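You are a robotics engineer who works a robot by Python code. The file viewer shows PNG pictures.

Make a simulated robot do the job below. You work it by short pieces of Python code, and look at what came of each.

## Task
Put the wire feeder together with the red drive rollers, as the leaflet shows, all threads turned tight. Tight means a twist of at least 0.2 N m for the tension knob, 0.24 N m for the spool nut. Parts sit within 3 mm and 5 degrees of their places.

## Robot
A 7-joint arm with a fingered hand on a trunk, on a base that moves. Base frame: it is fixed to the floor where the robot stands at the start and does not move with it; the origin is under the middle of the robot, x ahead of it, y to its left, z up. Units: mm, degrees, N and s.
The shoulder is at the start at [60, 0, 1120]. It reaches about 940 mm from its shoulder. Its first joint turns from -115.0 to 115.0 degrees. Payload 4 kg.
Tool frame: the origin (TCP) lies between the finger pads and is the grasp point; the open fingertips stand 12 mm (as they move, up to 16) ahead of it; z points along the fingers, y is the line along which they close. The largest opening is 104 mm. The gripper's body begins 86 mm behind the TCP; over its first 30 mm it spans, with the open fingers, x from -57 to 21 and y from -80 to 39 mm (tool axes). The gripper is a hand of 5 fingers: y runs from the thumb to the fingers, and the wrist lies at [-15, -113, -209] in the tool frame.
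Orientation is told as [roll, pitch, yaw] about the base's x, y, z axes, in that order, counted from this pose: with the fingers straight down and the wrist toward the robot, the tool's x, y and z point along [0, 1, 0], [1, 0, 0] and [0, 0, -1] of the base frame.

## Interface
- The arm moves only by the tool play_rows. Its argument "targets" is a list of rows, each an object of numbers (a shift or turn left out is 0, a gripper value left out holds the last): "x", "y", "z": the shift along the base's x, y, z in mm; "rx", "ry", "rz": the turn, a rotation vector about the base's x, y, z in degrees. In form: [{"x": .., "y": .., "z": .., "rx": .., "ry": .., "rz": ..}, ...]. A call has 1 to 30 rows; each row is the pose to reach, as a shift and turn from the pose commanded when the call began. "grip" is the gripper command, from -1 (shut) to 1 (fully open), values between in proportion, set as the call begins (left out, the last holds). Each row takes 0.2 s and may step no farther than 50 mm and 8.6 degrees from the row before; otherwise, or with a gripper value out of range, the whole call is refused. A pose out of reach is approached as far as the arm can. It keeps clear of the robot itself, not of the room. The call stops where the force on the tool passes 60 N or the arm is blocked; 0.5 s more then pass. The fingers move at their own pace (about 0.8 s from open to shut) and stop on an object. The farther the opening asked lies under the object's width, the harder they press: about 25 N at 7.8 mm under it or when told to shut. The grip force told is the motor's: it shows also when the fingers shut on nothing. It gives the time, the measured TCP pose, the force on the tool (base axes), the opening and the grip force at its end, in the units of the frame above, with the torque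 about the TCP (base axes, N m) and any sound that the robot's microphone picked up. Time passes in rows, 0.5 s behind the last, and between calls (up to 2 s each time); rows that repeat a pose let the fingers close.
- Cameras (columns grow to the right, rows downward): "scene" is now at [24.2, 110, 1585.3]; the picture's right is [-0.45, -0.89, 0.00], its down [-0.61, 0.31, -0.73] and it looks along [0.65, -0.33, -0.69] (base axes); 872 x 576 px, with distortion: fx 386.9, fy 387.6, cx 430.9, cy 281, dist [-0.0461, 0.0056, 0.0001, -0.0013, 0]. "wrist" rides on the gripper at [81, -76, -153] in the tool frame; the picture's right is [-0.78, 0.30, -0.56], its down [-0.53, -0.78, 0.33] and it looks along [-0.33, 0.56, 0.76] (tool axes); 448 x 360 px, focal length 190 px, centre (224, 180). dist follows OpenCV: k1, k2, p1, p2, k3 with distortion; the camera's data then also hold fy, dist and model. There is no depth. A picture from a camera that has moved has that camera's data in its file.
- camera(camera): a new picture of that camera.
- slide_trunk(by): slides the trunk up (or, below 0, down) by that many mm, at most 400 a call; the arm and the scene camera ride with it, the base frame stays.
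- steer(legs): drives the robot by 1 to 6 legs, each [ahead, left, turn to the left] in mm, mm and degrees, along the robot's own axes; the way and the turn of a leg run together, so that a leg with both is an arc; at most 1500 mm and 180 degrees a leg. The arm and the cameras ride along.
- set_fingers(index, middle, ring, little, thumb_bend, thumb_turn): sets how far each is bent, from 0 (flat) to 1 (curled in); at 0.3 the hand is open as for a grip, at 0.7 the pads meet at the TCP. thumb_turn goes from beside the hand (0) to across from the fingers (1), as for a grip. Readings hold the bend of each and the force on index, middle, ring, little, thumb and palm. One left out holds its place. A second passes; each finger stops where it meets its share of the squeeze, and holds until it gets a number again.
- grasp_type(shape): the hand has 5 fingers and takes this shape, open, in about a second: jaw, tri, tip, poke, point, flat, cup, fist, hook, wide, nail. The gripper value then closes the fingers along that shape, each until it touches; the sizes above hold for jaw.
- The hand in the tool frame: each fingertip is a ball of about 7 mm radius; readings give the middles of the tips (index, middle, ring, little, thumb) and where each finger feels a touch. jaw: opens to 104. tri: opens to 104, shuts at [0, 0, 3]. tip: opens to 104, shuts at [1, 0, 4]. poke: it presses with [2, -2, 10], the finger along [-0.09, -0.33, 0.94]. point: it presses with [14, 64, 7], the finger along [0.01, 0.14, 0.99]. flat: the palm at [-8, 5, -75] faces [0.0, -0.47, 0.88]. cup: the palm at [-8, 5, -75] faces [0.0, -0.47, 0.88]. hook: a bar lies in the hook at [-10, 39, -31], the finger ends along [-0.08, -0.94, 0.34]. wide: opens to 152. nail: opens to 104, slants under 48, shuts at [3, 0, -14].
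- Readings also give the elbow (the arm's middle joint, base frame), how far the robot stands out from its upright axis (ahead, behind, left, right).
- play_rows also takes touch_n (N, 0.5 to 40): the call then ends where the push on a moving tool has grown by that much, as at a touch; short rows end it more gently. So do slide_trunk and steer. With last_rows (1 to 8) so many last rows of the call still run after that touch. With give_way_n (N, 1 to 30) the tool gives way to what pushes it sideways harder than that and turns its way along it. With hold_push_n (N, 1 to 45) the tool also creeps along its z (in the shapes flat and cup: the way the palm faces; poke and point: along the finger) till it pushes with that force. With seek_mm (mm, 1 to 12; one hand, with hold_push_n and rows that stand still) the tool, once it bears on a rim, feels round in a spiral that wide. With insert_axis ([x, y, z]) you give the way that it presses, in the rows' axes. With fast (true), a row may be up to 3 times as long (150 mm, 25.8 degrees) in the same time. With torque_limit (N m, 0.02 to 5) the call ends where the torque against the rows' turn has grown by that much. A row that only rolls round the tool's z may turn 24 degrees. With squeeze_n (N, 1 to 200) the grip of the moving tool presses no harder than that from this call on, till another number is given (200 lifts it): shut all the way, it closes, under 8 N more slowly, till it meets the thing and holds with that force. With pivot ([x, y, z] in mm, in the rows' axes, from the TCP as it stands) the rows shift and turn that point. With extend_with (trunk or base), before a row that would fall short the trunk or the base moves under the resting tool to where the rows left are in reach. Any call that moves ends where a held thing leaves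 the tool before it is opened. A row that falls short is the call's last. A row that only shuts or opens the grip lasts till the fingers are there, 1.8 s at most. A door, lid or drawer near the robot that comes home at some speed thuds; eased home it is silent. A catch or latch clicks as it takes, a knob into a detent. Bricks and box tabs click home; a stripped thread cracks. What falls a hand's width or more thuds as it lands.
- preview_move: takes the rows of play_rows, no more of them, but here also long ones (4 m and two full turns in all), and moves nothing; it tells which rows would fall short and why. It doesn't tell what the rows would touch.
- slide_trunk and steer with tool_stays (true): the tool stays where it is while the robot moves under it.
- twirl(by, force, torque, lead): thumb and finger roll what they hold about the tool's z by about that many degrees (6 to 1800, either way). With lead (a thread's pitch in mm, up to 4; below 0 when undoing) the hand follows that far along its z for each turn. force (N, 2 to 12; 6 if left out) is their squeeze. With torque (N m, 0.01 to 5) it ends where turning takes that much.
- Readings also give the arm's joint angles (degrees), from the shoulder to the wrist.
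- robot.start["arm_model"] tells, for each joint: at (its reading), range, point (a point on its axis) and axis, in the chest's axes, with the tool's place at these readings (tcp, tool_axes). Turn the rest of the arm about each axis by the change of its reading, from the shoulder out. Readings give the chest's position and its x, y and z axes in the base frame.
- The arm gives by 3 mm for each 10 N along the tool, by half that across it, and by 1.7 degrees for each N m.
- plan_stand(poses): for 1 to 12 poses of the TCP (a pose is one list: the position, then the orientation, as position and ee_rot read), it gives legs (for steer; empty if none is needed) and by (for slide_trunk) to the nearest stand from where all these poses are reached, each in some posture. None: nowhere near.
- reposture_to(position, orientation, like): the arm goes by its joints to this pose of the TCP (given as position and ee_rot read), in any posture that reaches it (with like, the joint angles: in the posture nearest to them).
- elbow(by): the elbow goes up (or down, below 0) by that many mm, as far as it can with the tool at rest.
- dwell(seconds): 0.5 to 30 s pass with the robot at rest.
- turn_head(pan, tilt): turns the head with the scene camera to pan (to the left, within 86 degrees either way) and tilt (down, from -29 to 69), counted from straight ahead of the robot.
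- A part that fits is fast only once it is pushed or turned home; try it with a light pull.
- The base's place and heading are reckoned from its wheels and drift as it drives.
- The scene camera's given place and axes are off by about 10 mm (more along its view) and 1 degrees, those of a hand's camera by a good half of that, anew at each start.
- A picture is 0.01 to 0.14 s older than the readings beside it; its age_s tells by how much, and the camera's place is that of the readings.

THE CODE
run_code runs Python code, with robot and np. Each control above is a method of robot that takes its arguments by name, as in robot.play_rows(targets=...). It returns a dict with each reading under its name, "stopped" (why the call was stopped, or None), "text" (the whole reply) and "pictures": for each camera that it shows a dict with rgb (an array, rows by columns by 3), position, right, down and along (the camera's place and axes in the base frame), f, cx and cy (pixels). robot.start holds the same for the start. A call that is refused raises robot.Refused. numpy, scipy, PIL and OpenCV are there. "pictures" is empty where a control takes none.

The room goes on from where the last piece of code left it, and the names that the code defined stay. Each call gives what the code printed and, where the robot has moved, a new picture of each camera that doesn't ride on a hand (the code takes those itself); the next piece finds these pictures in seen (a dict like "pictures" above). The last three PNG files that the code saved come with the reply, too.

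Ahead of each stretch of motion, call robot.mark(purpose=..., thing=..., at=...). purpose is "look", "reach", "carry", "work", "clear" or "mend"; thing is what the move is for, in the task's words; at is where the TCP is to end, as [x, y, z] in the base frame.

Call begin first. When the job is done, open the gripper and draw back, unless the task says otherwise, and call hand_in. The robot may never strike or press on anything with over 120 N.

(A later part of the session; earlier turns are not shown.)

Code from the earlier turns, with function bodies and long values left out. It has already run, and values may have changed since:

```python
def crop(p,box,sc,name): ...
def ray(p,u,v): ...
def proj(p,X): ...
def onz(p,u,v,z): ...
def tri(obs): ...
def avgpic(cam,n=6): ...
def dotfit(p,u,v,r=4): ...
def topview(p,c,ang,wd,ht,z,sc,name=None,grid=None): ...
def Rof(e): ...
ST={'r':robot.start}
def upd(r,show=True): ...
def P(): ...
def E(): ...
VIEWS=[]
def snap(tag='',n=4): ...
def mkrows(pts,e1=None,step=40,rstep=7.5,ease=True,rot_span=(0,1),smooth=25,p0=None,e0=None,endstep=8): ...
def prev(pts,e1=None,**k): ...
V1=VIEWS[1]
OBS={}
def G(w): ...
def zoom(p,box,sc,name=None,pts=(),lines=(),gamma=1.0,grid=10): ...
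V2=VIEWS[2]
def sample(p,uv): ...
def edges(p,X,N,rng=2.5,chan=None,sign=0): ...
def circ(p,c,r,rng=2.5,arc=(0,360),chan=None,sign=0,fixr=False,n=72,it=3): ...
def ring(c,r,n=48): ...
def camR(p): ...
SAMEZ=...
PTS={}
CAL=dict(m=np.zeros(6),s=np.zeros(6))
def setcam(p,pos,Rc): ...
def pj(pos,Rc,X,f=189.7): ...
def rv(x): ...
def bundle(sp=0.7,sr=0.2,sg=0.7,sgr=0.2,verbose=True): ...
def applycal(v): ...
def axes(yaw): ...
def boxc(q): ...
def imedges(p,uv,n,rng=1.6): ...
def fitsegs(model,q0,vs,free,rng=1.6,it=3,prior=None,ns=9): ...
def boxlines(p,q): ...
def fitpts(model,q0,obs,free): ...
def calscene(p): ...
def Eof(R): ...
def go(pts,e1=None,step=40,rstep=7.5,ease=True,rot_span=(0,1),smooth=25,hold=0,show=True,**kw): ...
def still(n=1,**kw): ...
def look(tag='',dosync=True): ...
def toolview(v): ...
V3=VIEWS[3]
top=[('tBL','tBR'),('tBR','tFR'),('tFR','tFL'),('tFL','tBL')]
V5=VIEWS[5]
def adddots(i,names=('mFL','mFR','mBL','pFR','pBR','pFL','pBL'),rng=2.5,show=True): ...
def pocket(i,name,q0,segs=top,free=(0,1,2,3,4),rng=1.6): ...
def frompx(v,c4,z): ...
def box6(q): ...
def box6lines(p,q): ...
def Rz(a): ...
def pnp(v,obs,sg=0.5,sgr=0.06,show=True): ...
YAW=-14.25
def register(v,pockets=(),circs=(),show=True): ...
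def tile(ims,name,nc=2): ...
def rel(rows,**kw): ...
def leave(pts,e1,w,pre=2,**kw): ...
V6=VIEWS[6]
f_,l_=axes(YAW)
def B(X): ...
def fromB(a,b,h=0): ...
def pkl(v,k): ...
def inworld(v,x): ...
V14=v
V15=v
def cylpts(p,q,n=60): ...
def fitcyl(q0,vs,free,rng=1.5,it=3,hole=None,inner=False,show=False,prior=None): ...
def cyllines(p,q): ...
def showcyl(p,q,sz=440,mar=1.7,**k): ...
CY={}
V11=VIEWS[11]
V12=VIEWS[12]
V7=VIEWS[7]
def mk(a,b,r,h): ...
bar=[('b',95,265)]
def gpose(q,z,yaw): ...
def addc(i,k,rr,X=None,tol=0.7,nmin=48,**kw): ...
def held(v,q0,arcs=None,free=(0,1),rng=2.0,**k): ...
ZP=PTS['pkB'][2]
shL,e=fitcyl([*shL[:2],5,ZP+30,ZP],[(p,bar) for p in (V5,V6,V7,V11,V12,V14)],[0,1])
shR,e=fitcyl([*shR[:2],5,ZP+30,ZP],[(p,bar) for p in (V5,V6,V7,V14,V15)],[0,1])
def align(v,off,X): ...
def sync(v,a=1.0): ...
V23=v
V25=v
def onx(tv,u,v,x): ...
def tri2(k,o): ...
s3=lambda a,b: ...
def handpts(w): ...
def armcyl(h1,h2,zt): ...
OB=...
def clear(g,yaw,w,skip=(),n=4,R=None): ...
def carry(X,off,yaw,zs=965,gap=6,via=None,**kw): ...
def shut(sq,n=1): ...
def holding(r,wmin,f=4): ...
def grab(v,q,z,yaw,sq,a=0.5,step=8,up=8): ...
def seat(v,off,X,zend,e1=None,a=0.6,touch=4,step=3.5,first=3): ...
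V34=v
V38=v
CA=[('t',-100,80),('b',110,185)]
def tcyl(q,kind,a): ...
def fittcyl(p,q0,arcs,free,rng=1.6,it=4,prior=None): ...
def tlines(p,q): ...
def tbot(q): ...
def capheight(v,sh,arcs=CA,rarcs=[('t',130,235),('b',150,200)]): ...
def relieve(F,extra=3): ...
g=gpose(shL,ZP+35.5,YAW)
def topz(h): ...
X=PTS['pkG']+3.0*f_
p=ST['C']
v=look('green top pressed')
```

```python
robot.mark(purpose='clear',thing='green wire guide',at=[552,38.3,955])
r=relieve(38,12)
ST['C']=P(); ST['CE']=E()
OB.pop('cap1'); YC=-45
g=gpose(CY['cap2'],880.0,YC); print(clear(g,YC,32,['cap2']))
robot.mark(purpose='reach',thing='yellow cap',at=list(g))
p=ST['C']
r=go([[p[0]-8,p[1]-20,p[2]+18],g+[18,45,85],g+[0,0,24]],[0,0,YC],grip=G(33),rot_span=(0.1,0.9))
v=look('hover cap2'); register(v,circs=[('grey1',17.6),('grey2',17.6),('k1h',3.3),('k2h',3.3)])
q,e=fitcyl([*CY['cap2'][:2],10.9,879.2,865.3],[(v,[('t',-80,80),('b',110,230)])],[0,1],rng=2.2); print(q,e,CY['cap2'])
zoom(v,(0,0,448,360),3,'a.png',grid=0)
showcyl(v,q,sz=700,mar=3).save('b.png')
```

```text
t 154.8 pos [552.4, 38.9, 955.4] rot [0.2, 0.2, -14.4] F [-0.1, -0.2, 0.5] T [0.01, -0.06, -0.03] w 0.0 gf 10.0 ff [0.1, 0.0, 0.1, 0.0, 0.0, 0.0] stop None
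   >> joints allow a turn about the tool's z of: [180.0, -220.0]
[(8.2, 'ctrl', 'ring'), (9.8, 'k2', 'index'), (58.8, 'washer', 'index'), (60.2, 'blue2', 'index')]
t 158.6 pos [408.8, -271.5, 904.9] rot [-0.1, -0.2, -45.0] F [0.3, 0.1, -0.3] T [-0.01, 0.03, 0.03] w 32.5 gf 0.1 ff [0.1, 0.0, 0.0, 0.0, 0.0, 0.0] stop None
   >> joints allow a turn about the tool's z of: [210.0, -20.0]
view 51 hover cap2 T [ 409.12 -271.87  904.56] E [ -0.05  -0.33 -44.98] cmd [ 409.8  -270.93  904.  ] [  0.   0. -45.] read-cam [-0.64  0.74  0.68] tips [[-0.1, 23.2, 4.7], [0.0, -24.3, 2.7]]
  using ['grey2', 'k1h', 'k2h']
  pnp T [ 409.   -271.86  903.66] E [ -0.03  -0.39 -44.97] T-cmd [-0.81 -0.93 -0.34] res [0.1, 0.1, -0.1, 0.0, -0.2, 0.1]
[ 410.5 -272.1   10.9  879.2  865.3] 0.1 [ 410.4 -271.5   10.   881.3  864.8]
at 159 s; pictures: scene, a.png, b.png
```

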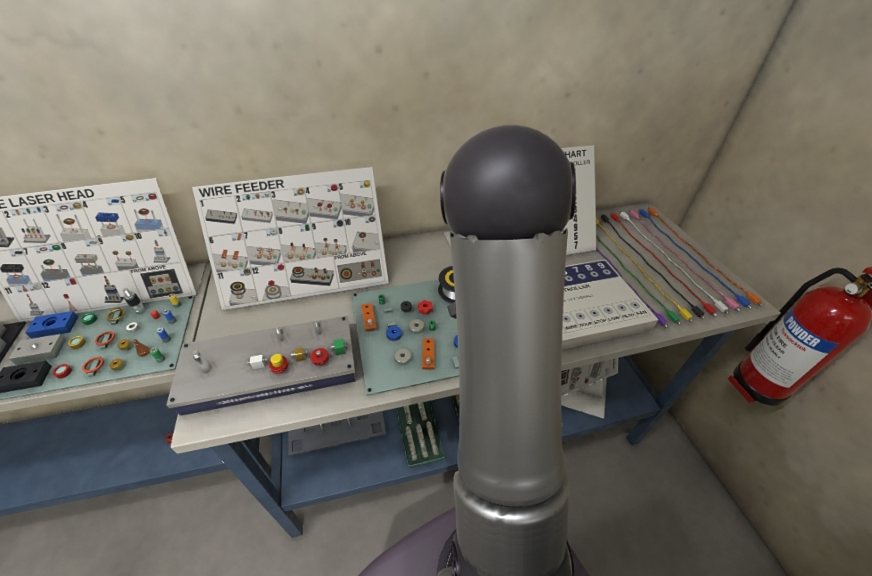

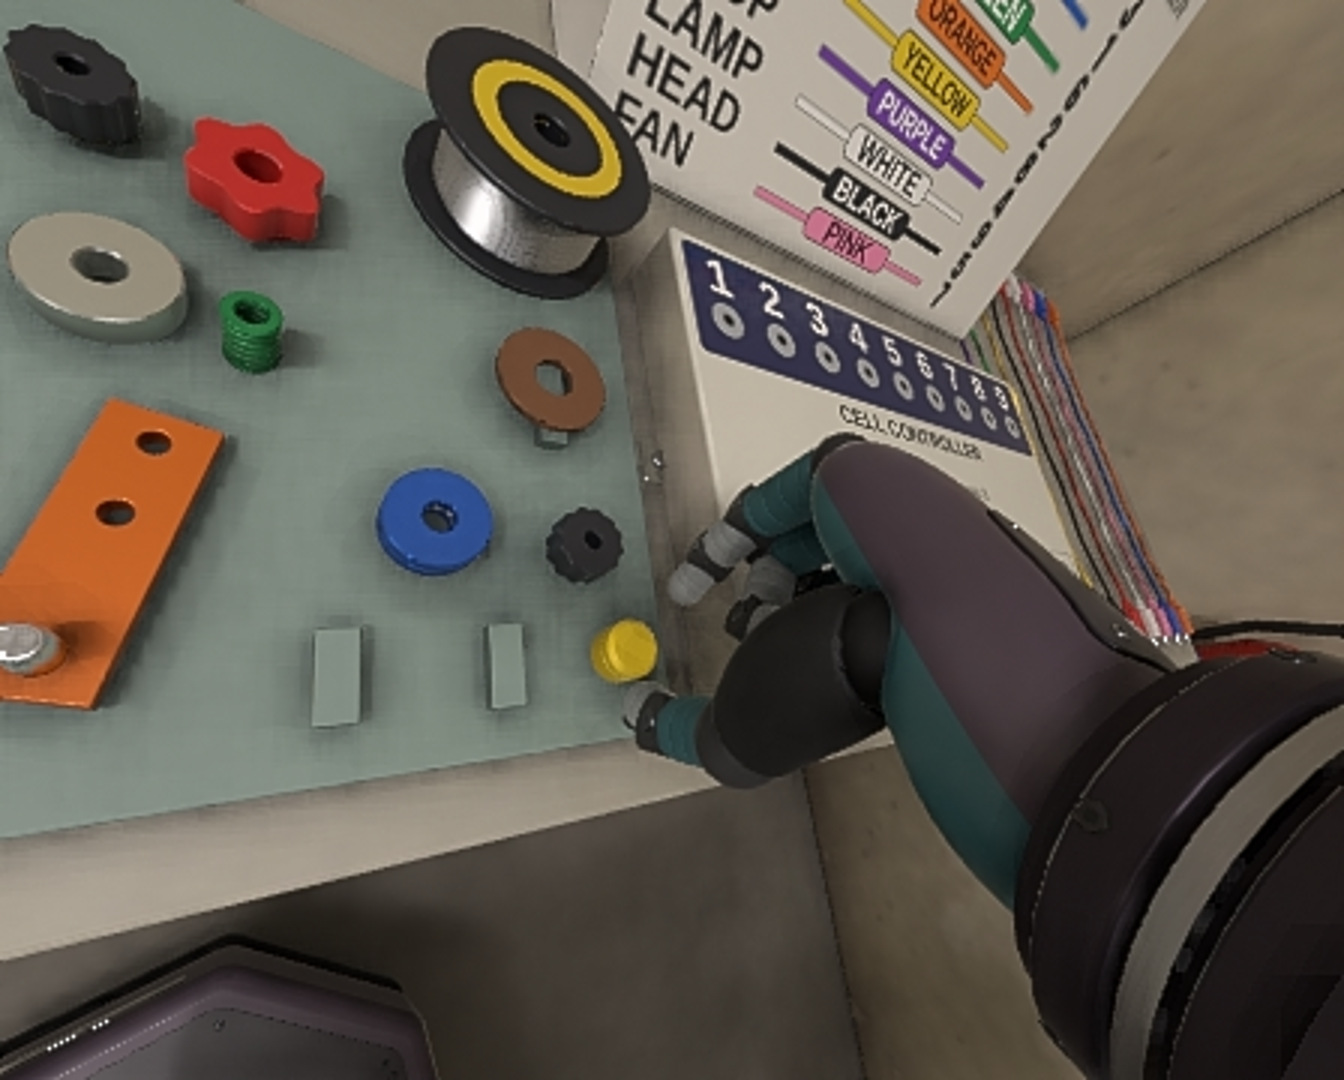

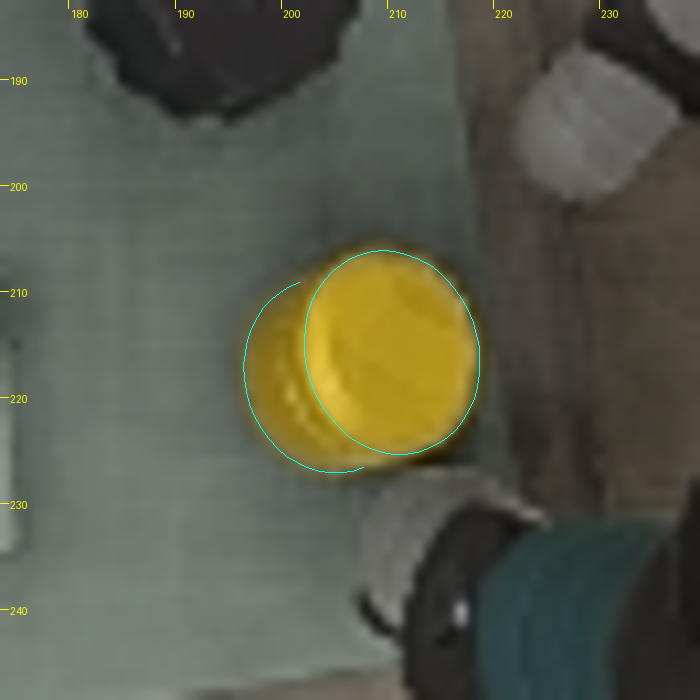

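```python
V51=v
r=grab(v,q,880.2,YC,11,a=0.6)
v=look('cap2 held'); register(v,circs=[('grey2',17.6),('k1h',3.3),('k2h',3.3)]); tv=toolview(v); zt=879.3-v['T'][2]
qs=held(v,[0.6,0,10.9,zt,zt-14.1],CA)
im0=showcyl(tv,qs,sz=600,mar=2.2)
if holding(r,10):
    robot.mark(purpose='carry',thing='yellow cap',at=[shR[0],shR[1],ZP+36])
    r=carry([shR[0],shR[1],shR[3]],[qs[0],qs[1],qs[4]],YAW,zs=965)
    v=look('cap2 over shaft'); register(v)
    qs=held(v,qs,CA)
    tv=toolview(v); print('ring-shaft',inworld(v,[qs[0],qs[1],qs[4]])-[shR[0],shR[1],shR[3]])
    tile([im0,zoom(v,(190,185,250,240),11,lines=cyllines(tv,qs)+cyllines(v,shR))],'b.png')
else: im0.save('b.png')
```

```text
t 160.0 pos [411.1, -270.6, 880.9] rot [-0.1, -0.1, -45.0] F [0.6, 0.2, -0.1] T [0.0, -0.01, 0.0] w 32.5 gf 0.1 ff [0.0, 0.1, 0.0, 0.1, 0.0, 0.0] stop None
   >> joints allow a turn about the tool's z of: [210.0, -350.0]
t 161.2 pos [410.9, -270.6, 880.8] rot [-0.1, -0.1, -45.0] F [0.0, -0.8, 0.2] T [0.02, -0.02, -0.02] w 14.2 gf 11.2 ff [10.5, 0.1, 0.1, 0.1, 10.7, 0.1] stop None
   >> mean force: [0.13, -0.08, -0.06] | touch: [[0.4, 9.0, 4.4], -, -, -, [-0.6, -12.2, 3.7]] | joints allow a turn about the tool's z of: [210.0, -350.0]
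view 52 cap2 held T [ 411.15 -270.56  879.88] E [ -0.07  -0.2  -44.99] cmd [ 409.93 -271.49  880.2 ] [  0.   0. -45.] read-cam [-0.51 -0.07  1.83] tips [[0.8, 14.4, 3.9], [-0.2, -17.7, 3.9]]
  using ['k2h']
  pnp T [ 411.29 -271.05  879.57] E [ -0.08  -0.28 -45.  ] T-cmd [ 1.36  0.44 -0.63] res [0.1, 0.0]
  in hand [ -0.9  -0.5  10.9  -0.3 -14.4] 0.1
t 163.8 pos [469.8, -114.9, 982.9] rot [0.0, 0.2, -28.6] F [0.1, 0.5, 0.0] T [0.01, -0.03, 0.0] w 1.1 gf 0.1 ff [0.0, 0.1, 0.0, 0.0, 0.1, 0.0] stop stopped in row 11: the held thing left the tool; the commanded pose is now the measured one
   >> joints allow a turn about the tool's z of: [200.0, 0.0] | stopped in row 11: the held thing left the tool; the commanded pose is now the measured one
view 53 cap2 over shaft T [ 469.46 -115.13  982.06] E [  0.04   0.09 -28.58] cmd [ 469.8 -114.9  982.9] [  0.    0.2 -28.6] read-cam [0.67 0.47 1.68] tips [[2.1, 7.0, 4.5], [0.3, -9.4, 3.3]]
  using ['mFL', 'mBL', 'pFR', 'pBR']
  pnp T [ 469.67 -115.31  981.41] E [  0.08   0.   -28.51] T-cmd [-0.13 -0.41 -1.49] res [0.0, -0.0, -0.3, -0.2, 0.2, 0.1, -0.1, 0.0]
  in hand [ -1.7   2.6  10.9  -0.3 -14.4] 0.29
ring-shaft [ -72.1 -195.2   28.2]
at 164 s; pictures: scene, b.png
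```

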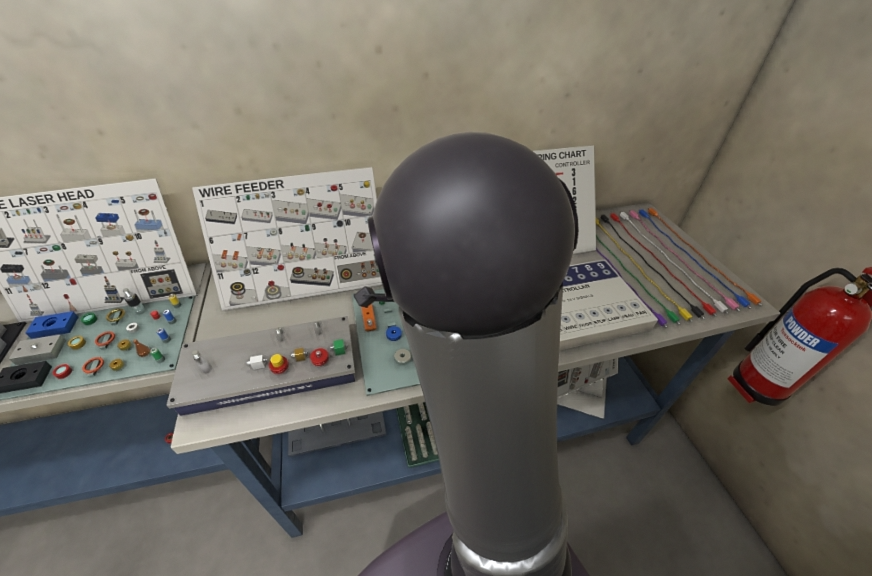

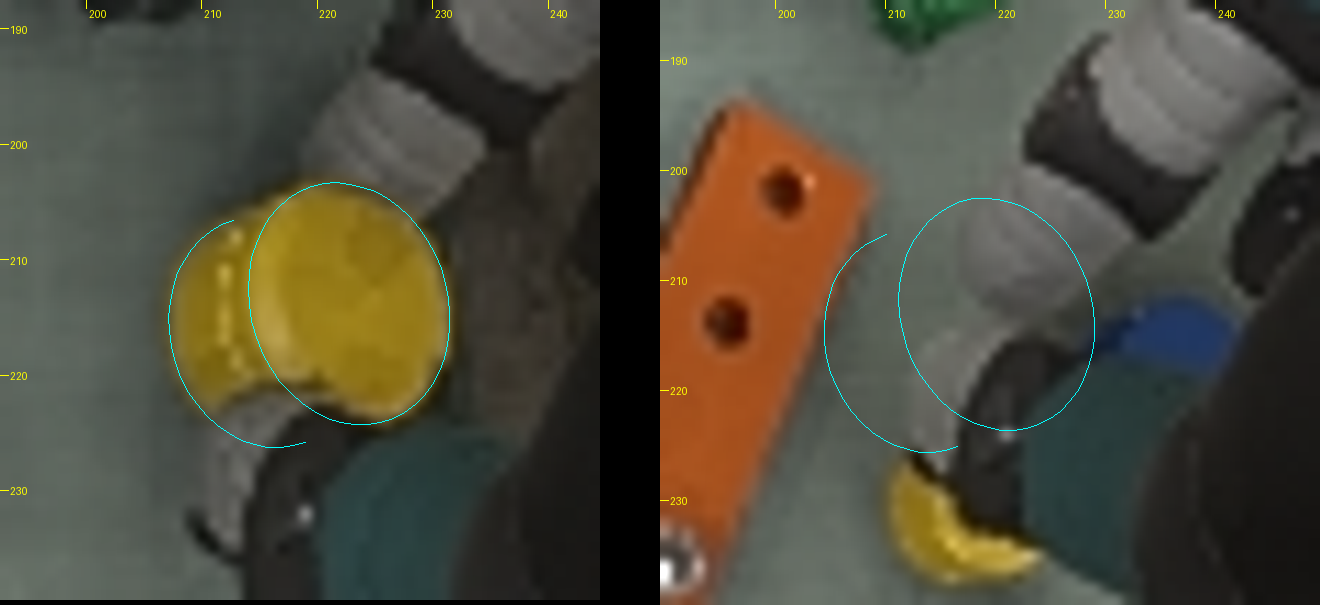

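```python
print(r['text'])
v=look('after drop'); register(v); V54=v
zoom(v,(0,0,448,360),3,'a.png',grid=0)
tile([zoom(VIEWS[53],(160,170,280,290),5.5),zoom(v,(160,170,280,290),5.5)],'b.png')
```

```text
t: 163.8
position: [469.8, -114.9, 982.9]
ee_rot: [0.0, 0.2, -28.6]
force: [0.1, 0.5, 0.0]
ft_torque: [0.01, -0.03, 0.0]
width: 1.1
gripper_force: 0.1
shape: tip
bend: [0.69, 0.93, 0.95, 0.96, 0.69, 1.0]
finger forces: [0.0, 0.1, 0.0, 0.0, 0.1, 0.0]
fingertips: [[2.1, 7.0, 4.5], [-9.1, -3.2, -47.2], [-24.5, -7.3, -56.1], [-35.8, -8.1, -62.4], [0.3, -9.4, 3.3]]
joint angles: [-11.8, 15.9, -28.2, 125.7, -21.8, 4.6, 36.7]
elbow: [153.0, 19.8, 1455.8]
joints allow a turn about the tool's z of: [200.0, 0.0]
trunk travel left (down, up): [-700.0, 290.0]
robot x, y, heading: [1.0, 0.8, -0.3]
stands out: [514.0, 276.0, 276.0, 276.0]
chest position: [0.5, -0.7, 1120.3]
chest axes: [[1.0, 0.0, -0.0008], [0.0, 1.0, 0.0002], [0.0008, -0.0002, 1.0]]
head pan, tilt: [-27.1, 43.4]
stopped in row 11: the held thing left the tool; the commanded pose is now the measured one
view 54 after drop T [ 469.46 -115.13  982.06] E [  0.04   0.09 -28.58] cmd [ 469.8 -114.9  982.9] [  0.    0.2 -28.6] read-cam [0.67 0.47 1.68] tips [[2.1, 7.0, 4.5], [0.3, -9.4, 3.3]]
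  using ['mFL', 'mBL', 'pFR', 'pBR']
  pnp T [ 469.67 -115.31  981.4 ] E [  0.08   0.   -28.51] T-cmd [-0.13 -0.41 -1.5 ] res [0.0, -0.0, -0.3, -0.2, 0.2, 0.1, -0.1, 0.0]
at 164 s; pictures: a.png, b.png
```

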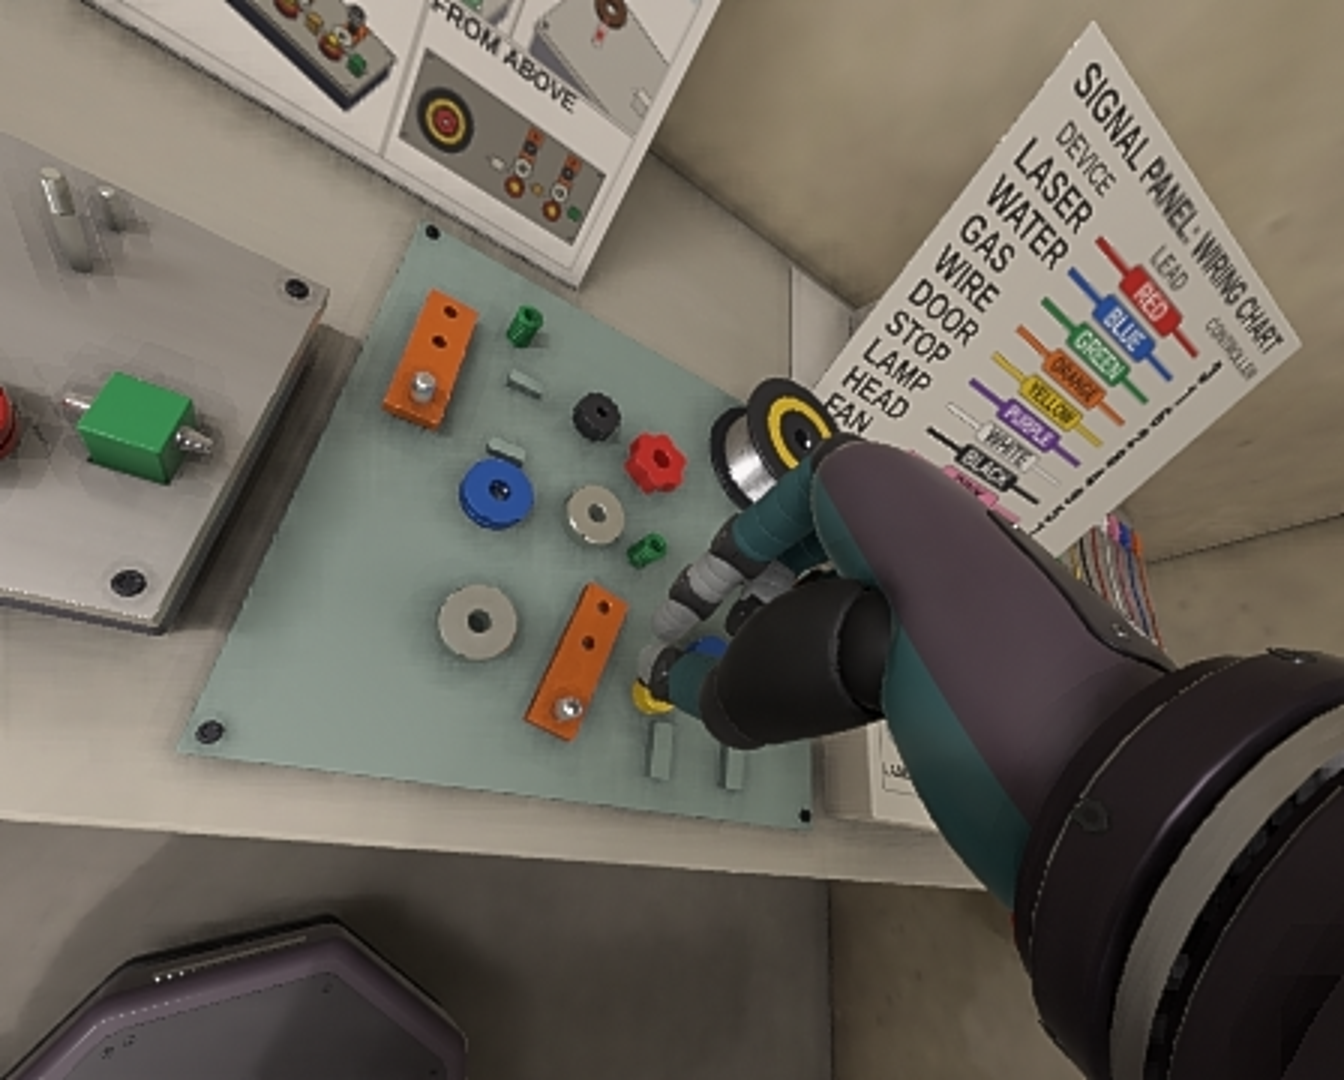

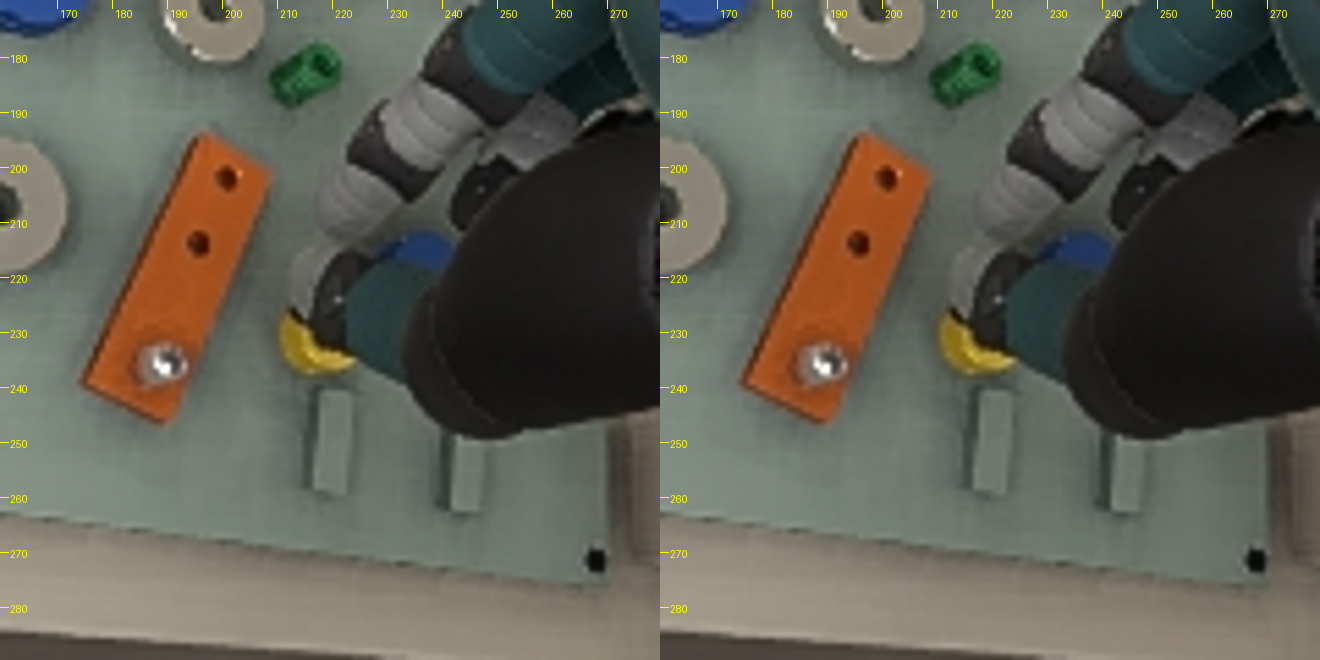

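```python
c=onz(V54,216.5,231,866)
q,e=fitcyl([c[0],c[1],10.9,879.2,865.3],[(V54,[('b',150,260)])],[0,1],rng=2); print(c,q,e)
OB.pop('cap2')
for k in ('sp1','sp2'): OB['rib'+k]=[(*(np.array([*CY[k][:2],0])+f_*s)[:2],5.5,874) for s in (-8,0,8)]
for y in (-104,-90,-74,-60,-45,-30,-14,15,30,45,60,76): print(y,clear(gpose(q,878.5,y),y,34,[],3))
```

```text
[ 461.4 -178.6  866. ] [ 462.  -178.2   10.9  879.2  865.3] 0.08
-104 [(-2.1, 'blue2', 'index'), (-1.8, 'arm2', 'thumb'), (14.1, 'ribsp1', 'index')]
-90 [(-6.6, 'blue2', 'index'), (0.5, 'arm2', 'thumb'), (18.4, 'ribsp1', 'index')]
-74 [(-7.0, 'blue2', 'index'), (4.8, 'arm2', 'thumb'), (16.3, 'ribsp1', 'thumb')]
-60 [(-7.0, 'blue2', 'index'), (10.3, 'arm2', 'thumb'), (11.7, 'ribsp1', 'thumb')]
-45 [(-3.4, 'blue2', 'index'), (6.3, 'ribsp1', 'thumb'), (17.4, 'arm2', 'thumb')]
-30 [(0.7, 'ribsp1', 'thumb'), (2.6, 'blue2', 'index'), (25.3, 'arm2', 'thumb')]
-14 [(-5.2, 'ribsp1', 'thumb'), (9.4, 'blue2', 'index'), (19.6, 'arm2', 'index')]
15 [(-6.5, 'ribsp1', 'thumb'), (6.4, 'arm2', 'index'), (20.6, 'blue2', 'index')]
30 [(-2.5, 'ribsp1', 'thumb'), (2.7, 'arm2', 'index'), (16.9, 'blue2', 'thumb')]
45 [(0.3, 'arm2', 'index'), (3.1, 'ribsp1', 'thumb'), (10.6, 'blue2', 'thumb')]
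60 [(-0.5, 'arm2', 'index'), (3.8, 'blue2', 'thumb'), (8.6, 'ribsp1', 'thumb')]
76 [(-3.3, 'blue2', 'thumb'), (0.4, 'arm2', 'index'), (14.1, 'ribsp1', 'thumb')]
at 164 s; pictures: none, as the robot has not moved
```

```python
for k,vs in {'a2h1':[18,23,34,38,51,54],'a2h2':[18,23,34,38,51,54],'a1h1':[2,3,9,10,34,54],'a1h2':[2,3,9,10,34,54,38]}.items():
    o=[]
    for i in vs:
        f=circ(VIEWS[i],PTS[k],3.4,rng=2.5)
        if f and f['n']>50: o.append((VIEWS[i],*f['uv']))
    X,e=tri(o); print(k,X,e,PTS[k])
def armm(q):
    # q: hole1 x,y, yaw, ztop, half width, back, front, thickness
    f,l=axes(q[2]); c=np.array([q[0],q[1],0]); o={}
    for n,(a,b) in {'BL':(q[5],1),'BR':(q[5],-1),'FR':(-q[6],-1),'FL':(-q[6],1)}.items():
        o['t'+n]=c+a*f+b*q[4]*l+[0,0,q[3]]; o['b'+n]=o['t'+n]-[0,0,q[7]]
    return o
def armlines(p,q):
    M=armm(q); return [proj(p,[M[k] for k in ks]) for ks in (['tBL','tBR','tFR','tFL','tBL'],['bBL','bBR','bFR','bFL','bBL'])]
d=PTS['a2h1']-PTS['a2h2']; ya=np.degrees(np.arctan2(d[1],d[0]))
qa2,e=fitsegs(armm,[*PTS['a2h1'][:2],ya,880,12,10,70,8],[(VIEWS[i],top) for i in (18,23,34)]+[(V51,[('tBL','tBR'),('tBR','tFR')]),(V38,[('tBL','tBR'),('tBR','tFR'),('tBL','tFL',0.1,0.7)])],[0,1,2,3,4,6],rng=2.5,it=5); print(qa2,e)
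d=PTS['a1h1']-PTS['a1h2']; ya=np.degrees(np.arctan2(d[1],d[0]))
qa1,e=fitsegs(armm,[*PTS['a1h1'][:2],ya,881,12,10,70,8],[(V2,top),(V3,top),(V34,top),(V54,top),(V1,top)],[0,1,2,3,4,6],rng=2,it=5); print(qa1,e)
tile([zoom(V23,(50,185,140,320),4.5,lines=armlines(V23,qa2)),zoom(V54,(160,180,220,260),7.5,lines=armlines(V54,qa2)),zoom(V34,(15,40,125,125),4.5,lines=armlines(V34,qa1)),zoom(V25,(275,250,320,320),8.5,lines=armlines(V25,qa2))],'a.png',3)
```

```text
a2h1 [ 508.3 -149.3  873.6] [0.4, 1.1, 0.5, 0.8, 0.5] [ 507.6 -147.2  880.9]
a2h2 [ 488.9 -139.   873.3] [0.4, 1.1, 0.5, 0.9, 0.6] [ 488.9 -137.1  880.9]
a1h1 [667.2 -64.  881.2] [0.1, 0.0, 0.1, 0.1, 0.2, 0.0] [667.3 -64.  880.9]
a1h2 [645.7 -58.6 881.2] [0.0, 0.1, 0.1, 0.0, 0.2, 0.2, 0.1] [645.8 -58.6 880.9]
[ 507.4 -149.5  -28.3  873.3   12.9   10.    69.     8. ] 0.23643671481277043
[666.6 -63.9 -14.2 880.8  12.9  10.   69.1   8. ] 0.1024639728620449
at 164 s; pictures: a.png
```

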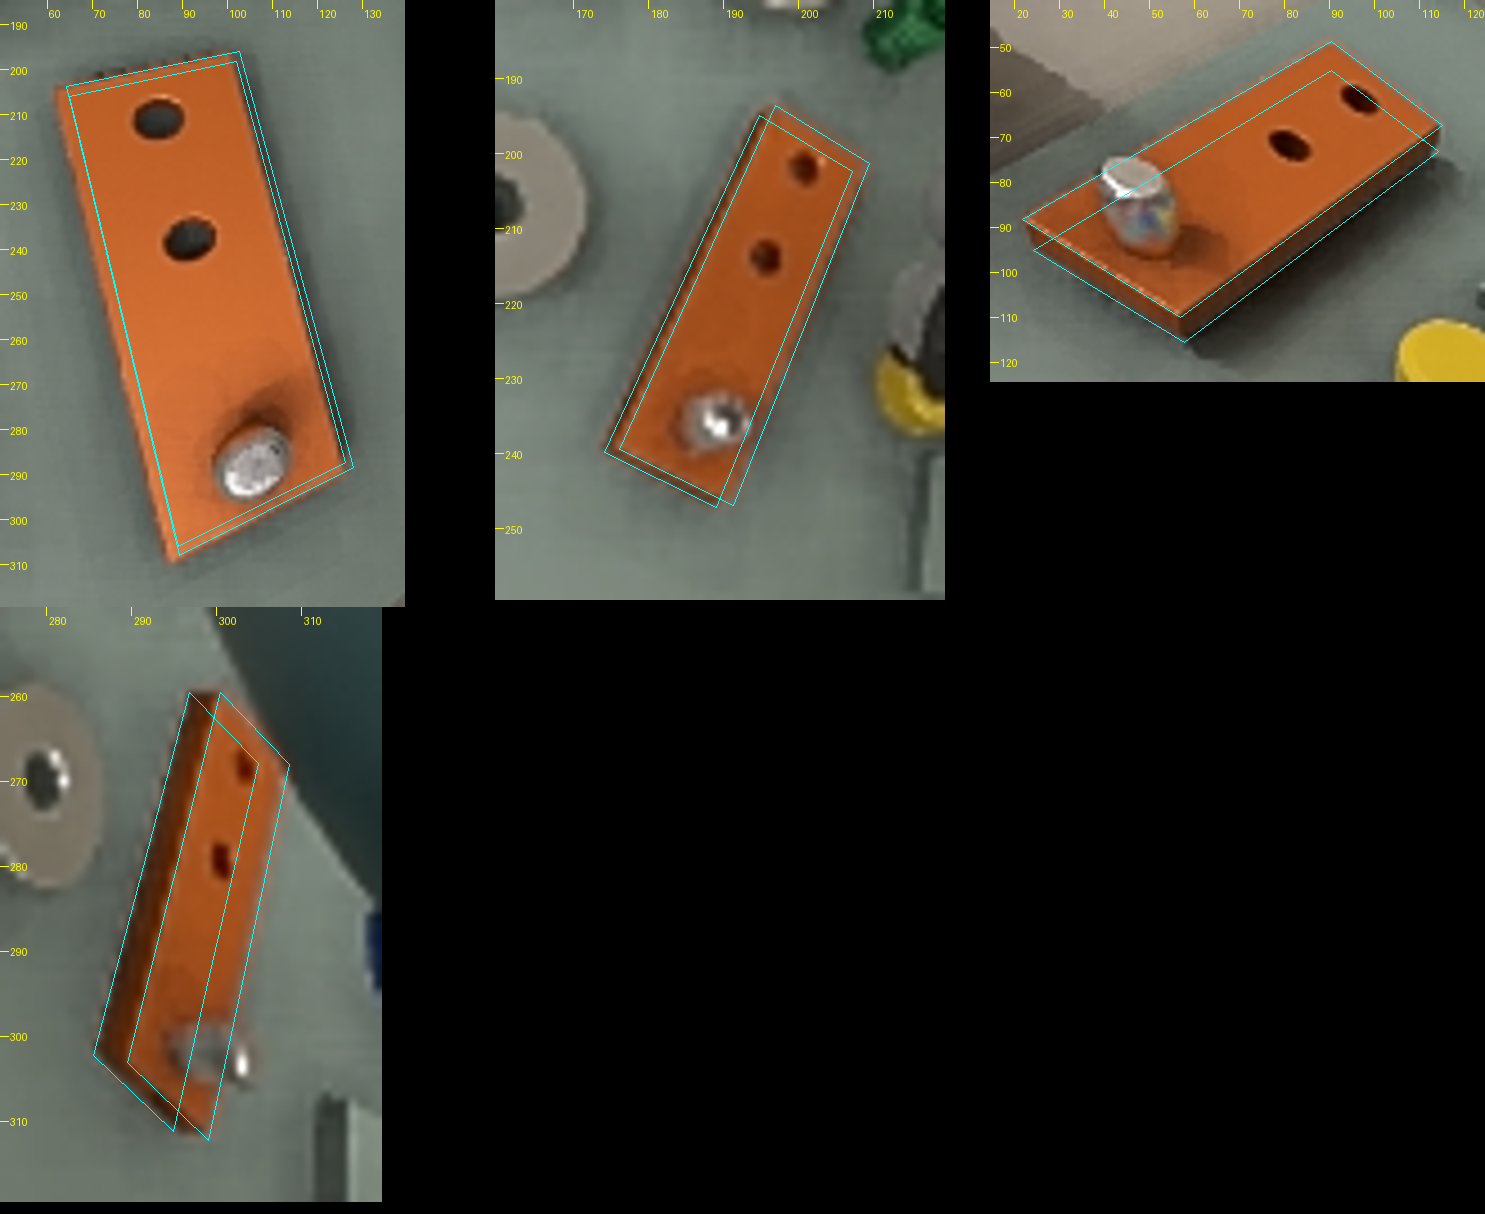

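```python
SAMEZ[:]=[g for g in SAMEZ if 'a1h1' not in g and 'red1' not in g and 'grey1' not in g]+[['a1h1','a1h2'],['a2h1','a2h2'],['grey1','grey2']]
PTS['a2h1']=np.array([508.3,-149.3,873.5]);PTS['a2h2']=np.array([488.9,-139,873.5])
for i in (1,18,23,34,38,51,54):
    for k in ('a2h1','a2h2'): addc(i,k,3.4,rng=2.5)
for k in [k for k in OBS if k[1]=='red2']: OBS.pop(k)
for i in (54,):
    for k,rr in [('grey1',17.6),('grey2',17.6),('a1h1',3.4),('a1h2',3.4),('k1h',3.3)]: addc(i,k,rr)
# keep the adjustment small: drop near-duplicate views
KEEP={'S',0,1,2,3,5,6,9,10,11,14,15,18,21,23,25,27,29,34,35,38,40,49,51,54}
OBSALL=dict(OBS)
for k in [k for k in OBS if k[0] not in KEEP]: OBS.pop(k)
import time; t0=time.time()
old=dict(PTS); oldm=CAL['m'].copy()
bundle(sp=1.2,sr=0.15,sg=0.5,sgr=0.06); print(time.time()-t0)
for k,x in PTS.items(): print(k,x,x-old[k])
```

```text
1 a2h1 d [ 0.1 -0.4  0. ] 3.3 72
1 a2h2 d [ 0.  -0.1  0. ] 3.5 72
18 a2h1 d [-0.1 -0.4  0. ] 3.5 72
18 a2h2 d [-0.1 -0.4  0. ] 3.6 72
23 a2h1 d [0.3 1.  0. ] 3.7 72
23 a2h2 d [0.2 1.1 0. ] 3.7 72
34 a2h1 d [-0.4 -0.4  0. ] 3.7 72
34 a2h2 d [-0.4 -0.2  0. ] 3.7 72
38 a2h1 d [ 0.  -0.9  0. ] 3.7 72
38 a2h2 d [-0.  -0.9  0. ] 3.7 72
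51 a2h1 d [-0.3 -0.5  0. ] 3.6 72
51 a2h2 d [-0.3 -0.4  0. ] 3.6 72
54 a2h1 d [0.1 0.5 0. ] 3.4 72
54 a2h2 d [0.1 0.8 0. ] 3.5 72
54 grey1 d [0.1 0.2 0. ] 17.8 63
54 grey2 d [0.1 0.1 0. ] 18.0 59
54 a1h1 d [ 0.2 -0.1  0. ] 3.4 70
54 a1h2 d [ 0.3 -0.3  0. ] 3.4 69
54 k1h d [ 0.1 -0.1  0. ] 3.0 65
mount [ 3.42 -6.26 -8.96  0.16 -0.33  0.12] +- [0.33 0.34 0.93 0.06 0.05 0.04] scene [  0.12   0.46 -11.7   -0.72  -0.02  -1.16] cost 96.31318425219891
0 start vs reading [-0.72 -1.31 -0.57 -0.03  0.03 -0.  ] vs given cam [0.16 0.11 0.66] [ 0.01 -0.05  0.02]
1 way1 vs reading [-0.22  0.46 -0.03  0.    0.03 -0.08] vs given cam [-0.39 -0.62  0.26] [-0.05  0.02 -0.  ]
2 hover green vs reading [ 0.29 -0.03 -1.07 -0.01 -0.07  0.06] vs given cam [-0.44  0.37  0.07] [ 0.02  0.03 -0.03]
3 at green open vs reading [-1.73  0.72 -0.11 -0.01 -0.22  0.13] vs given cam [ 0.57 -0.23 -0.1 ] [-0.01  0.01 -0.02]
5 green over pocket vs reading [-0.29 -0.68  0.2  -0.03 -0.11  0.07] vs given cam [1.03 0.26 0.13] [ 0.02 -0.03  0.04]
6 green 3 above vs reading [ 0.72  0.44 -1.07  0.05 -0.02  0.14] vs given cam [-0.02  0.    0.08] [-0.01 -0.01 -0.07]
9 hover brass vs reading [-0.19  0.48 -1.51 -0.11 -0.16  0.07] vs given cam [-0.4   1.12  0.44] [0.08 0.03 0.01]
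10 brass held vs reading [-0.99  0.98  0.39 -0.11 -0.15  0.09] vs given cam [ 0.18 -0.01 -0.11] [ 0.02  0.02 -0.04]
11 brass over pocket vs reading [-0.93 -0.08 -0.39  0.   -0.13 -0.05] vs given cam [-0.47  0.07 -0.19] [ 0.01  0.05 -0.01]
14 at white vs reading [-0.63 -0.59 -1.32  0.1  -0.08 -0.08] vs given cam [0.67 0.02 0.46] [-0.03 -0.02  0.  ]
15 white over pocket vs reading [-1.39  0.27 -0.65  0.01 -0.13  0.03] vs given cam [ 0.11 -0.51  1.06] [-0.07  0.01 -0.04]
18 hover sp1 vs reading [ 0.08 -0.84 -0.48 -0.14 -0.14  0.04] vs given cam [-0.29  0.28  0.43] [0.02 0.03 0.01]
21 sp1 over shaft vs reading [-1.09 -0.02 -0.37  0.03 -0.02  0.1 ] vs given cam [-0.02  0.21  0.2 ] [-0.    0.01 -0.  ]
23 hover sp2 vs reading [ 0.33 -0.66  0.04 -0.05 -0.03  0.04] vs given cam [-0.05  0.22 -0.29] [ 0.03  0.   -0.02]
25 sp2 over shaft vs reading [ 0.25 -0.97 -0.5  -0.1  -0.1   0.07] vs given cam [-0.22  0.37 -0.16] [ 0.05  0.04 -0.02]
27 hover red1 vs reading [-0.39 -0.5   0.11  0.15 -0.09  0.07] vs given cam [-0.18  0.05 -0.48] [-0.01  0.04 -0.02]
29 red1 over shaft vs reading [-0.2   1.18 -0.71 -0.09 -0.16 -0.15] vs given cam [ 0.41 -0.11 -0.46] [0.02 0.01 0.06]
34 hover red2 vs reading [-0.73  0.56 -0.78  0.08 -0.19  0.  ] vs given cam [ 1.04 -0.9   0.07] [-0.06 -0.01 -0.02]
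35 red2 held vs reading [-1.05  0.25 -0.33  0.07 -0.16  0.07] vs given cam [0.61 0.34 0.69] [ 0.01 -0.02  0.  ]
38 hover cap1 vs reading [-1.17  0.41 -1.41  0.   -0.04 -0.08] vs given cam [-0.16 -0.72 -0.52] [-0.03  0.   -0.02]
40 cap1 over shaft vs reading [-1.01  1.13 -0.8  -0.01 -0.13 -0.04] vs given cam [-0.17 -0.19  0.24] [-0.02  0.03 -0.  ]
49 over green vs reading [ 0.44  0.32 -0.92 -0.07 -0.14  0.11] vs given cam [ 0.54 -0.69 -0.12] [-0.01  0.01 -0.  ]
51 hover cap2 vs reading [ 0.16 -0.49 -0.94 -0.09 -0.19  0.05] vs given cam [-0.7   0.35 -0.32] [0.03 0.07 0.02]
54 after drop vs reading [-0.24 -0.4  -1.13 -0.04 -0.2   0.09] vs given cam [0.07 0.09 0.47] [-0.01  0.03  0.05]
big res [((1, 'tip0'), array([ 0.24, -0.97])), ((2, 'tip4'), array([-0.29,  0.88])), ((1, 'tip4'), array([-0.7 , -1.69]))]
8.820176839828491
mFL [457.4  13.6 867.1] [-0.4  0.2  1. ]
mFR [ 382.8 -281.2  867.1] [-0.3  0.4  1. ]
mBL [733.4 -55.8 867.1] [-0.7  0.2  1. ]
pFR [500.4  36.2 911.3] [-0.4  0.3  1.1]
pBR [628.5   4.  911.3] [-0.7  0.2  1.2]
pFL [582.8 361.9 911.3] [-0.2 -0.2  1.1]
pBL [710.7 329.7 911.3] [-0.3 -0.1  1.1]
a1h1 [666.8 -63.7 881.8] [-0.5  0.2  0.9]
a1h2 [645.4 -58.3 881.8] [-0.5  0.2  0.9]
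a2h1 [ 508.  -149.6  873.7] [-0.3 -0.3  0.2]
a2h2 [ 488.5 -139.1  873.7] [-0.4 -0.1  0.2]
cap1 [ 612.3 -102.   880. ] [-0.4  0.3  0.9]
cap2 [ 410.  -271.5  880. ] [-0.3  0.3  0.9]
blue1 [567.  -90.9 877.7] [-0.2  0.5  0.9]
red1 [529.  -32.  877.4] [-0.4  0.3  0.5]
red2 [ 547.3 -222.8  876.9] [0. 0. 0.]
grey1 [498.3 -80.7 877.3] [-0.3  0.3  0.7]
grey2 [ 561.6 -146.6  877.3] [-0.3  0.4  0.7]
spoolY [ 625.6 -297.2  911.5] [-0.3  0.4  0.6]
k1h [ 624.5 -150.   885.6] [-0.4  0.4  0.8]
k2h [ 453.2 -266.7  885.7] [-0.2  0.   0.8]
pkG [548.6  39.  909.7] [-0.5  0.1  0.9]
pkB [568.5 117.5 909.7] [-0.6 -0.1  0.8]
pkW [589.1 197.9 909.7] [-0.6 -0.3  0.8]
at 164 s; pictures: none, as the robot has not moved
```

```python
SH=np.array([-0.45,0.15,0.9]); ZP=PTS['pkB'][2]; ZM=866.0; GOFF=np.array([0.1,-0.3,0])
for k in OB: OB[k]=[(x+SH[0],y+SH[1],rr,z+SH[2]) for x,y,rr,z in OB[k]]
for k in CY: CY[k]=np.array(CY[k]); CY[k][:2]+=SH[:2]; CY[k][3:5]+=SH[2]
OB['arm2']=armcyl(PTS['a2h1'].copy(),PTS['a2h2'].copy(),873.7)
for i,w in enumerate(VIEWS):
    if i not in KEEP:
        ob=[(PTS[k],uv) for (j,k),uv in OBSALL.items() if j==i and k in PTS]
        if len(ob)>=2: pnp(w,ob,show=False)
shL,e=fitcyl([*shL[:2],5,ZP+30,ZP],[(p,bar) for p in (V5,V6,V7,V11,V12,V14)],[0,1]); shR,e=fitcyl([*shR[:2],5,ZP+30,ZP],[(p,bar) for p in (V5,V6,V7,V14,V15)],[0,1]); print(shL,shR)
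qc,e=fitcyl([461.5,-178,10.9,880.1,866.2],[(V54,[('b',150,260)])],[0,1],rng=2); print(qc,e)
for y in (-40,-35,-30,35,40,45,50,55,60): print(y,clear(gpose(qc,878.8,y),y,31,[],3))
```

```text
[560.8 160.8   5.  939.7 909.7] [541.   83.1   5.  939.7 909.7]
[ 461.6 -178.1   10.9  880.1  866.2] 0.09
-40 [(-1.2, 'blue2', 'index'), (3.7, 'ribsp1', 'thumb'), (20.2, 'arm2', 'thumb')]
-35 [(0.8, 'blue2', 'index'), (1.9, 'ribsp1', 'thumb'), (22.3, 'arm2', 'thumb')]
-30 [(0.1, 'ribsp1', 'thumb'), (2.9, 'blue2', 'index'), (24.4, 'arm2', 'thumb')]
35 [(-1.9, 'ribsp1', 'thumb'), (4.8, 'arm2', 'index'), (14.5, 'blue2', 'thumb')]
40 [(-0.0, 'ribsp1', 'thumb'), (4.1, 'arm2', 'index'), (12.5, 'blue2', 'thumb')]
45 [(1.8, 'ribsp1', 'thumb'), (3.6, 'arm2', 'index'), (10.5, 'blue2', 'thumb')]
50 [(3.3, 'arm2', 'index'), (3.6, 'ribsp1', 'thumb'), (8.4, 'blue2', 'thumb')]
55 [(2.9, 'arm2', 'index'), (5.4, 'ribsp1', 'thumb'), (6.2, 'blue2', 'thumb')]
60 [(2.8, 'arm2', 'index'), (4.1, 'blue2', 'thumb'), (7.2, 'ribsp1', 'thumb')]
at 164 s; pictures: none, as the robot has not moved
```

```python
YC=54; ST['C']=V54['T'].copy(); ST['CE']=Eof(V54['R'])
g=gpose(qc,878.9,YC)
prev([g+[0,8,60],g+[0,0,24],g],[0,0,YC],rot_span=(0,0.7))
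robot.mark(purpose='mend',thing='yellow cap',at=list(g))
r=go([g+[0,8,60],g+[0,0,24]],[0,0,YC],grip=G(32),rot_span=(0,0.95),rstep=8.3)
print(r['joint angles'])
v=look('hover cap2 again'); register(v,circs=[('grey1',17.6),('a2h1',3.5),('a2h2',3.5),('blue1',17.6)])
q,e=fitcyl(qc,[(v,[('t',-80,80),('b',110,230)])],[0,1],rng=2.2); print(q,e)
zoom(v,(0,0,448,360),3,'a.png',grid=0)
showcyl(v,q,sz=700,mar=3).save('b.png')
```

```text
every row is in reach
fingertips at the last pose, as now bent (base frame): [[464.0, -172.0, 874.0], [467.0, -187.0, 925.0], [476.0, -199.0, 934.0], [486.0, -207.0, 940.0], [456.0, -186.0, 875.0]]
t 168.1 pos [460.6, -177.3, 903.1] rot [0.2, -0.2, 53.7] F [0.1, 0.4, -0.4] T [-0.03, 0.01, 0.02] w 27.8 gf 0.1 ff [0.0, 0.1, 0.0, 0.0, 0.0, 0.0] stop None
   >> joints allow a turn about the tool's z of: [290.0, -140.0]
[85.6, 68.9, 70.3, 101.4, -35.0, 46.0, -66.2]
view 55 hover cap2 again T [ 460.34 -177.96  903.51] E [ 0.19 -0.21 53.77] cmd [ 461.26 -177.97  902.9 ] [ 0.  0. 54.] read-cam [ 0.52  1.32 -0.81] tips [[-0.2, 22.1, 3.9], [0.0, -23.7, 3.3]]
  using ['mFL', 'grey1', 'a2h2']
  pnp T [ 459.73 -179.05  903.28] E [ 0.19 -0.18 53.81] T-cmd [-1.53 -1.09  0.38] res [0.0, -0.0, -0.2, 0.1, -0.1, 0.4]
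[ 462.8 -176.7   10.9  880.1  866.2] 0.12
at 168 s; pictures: scene, a.png, b.png
```

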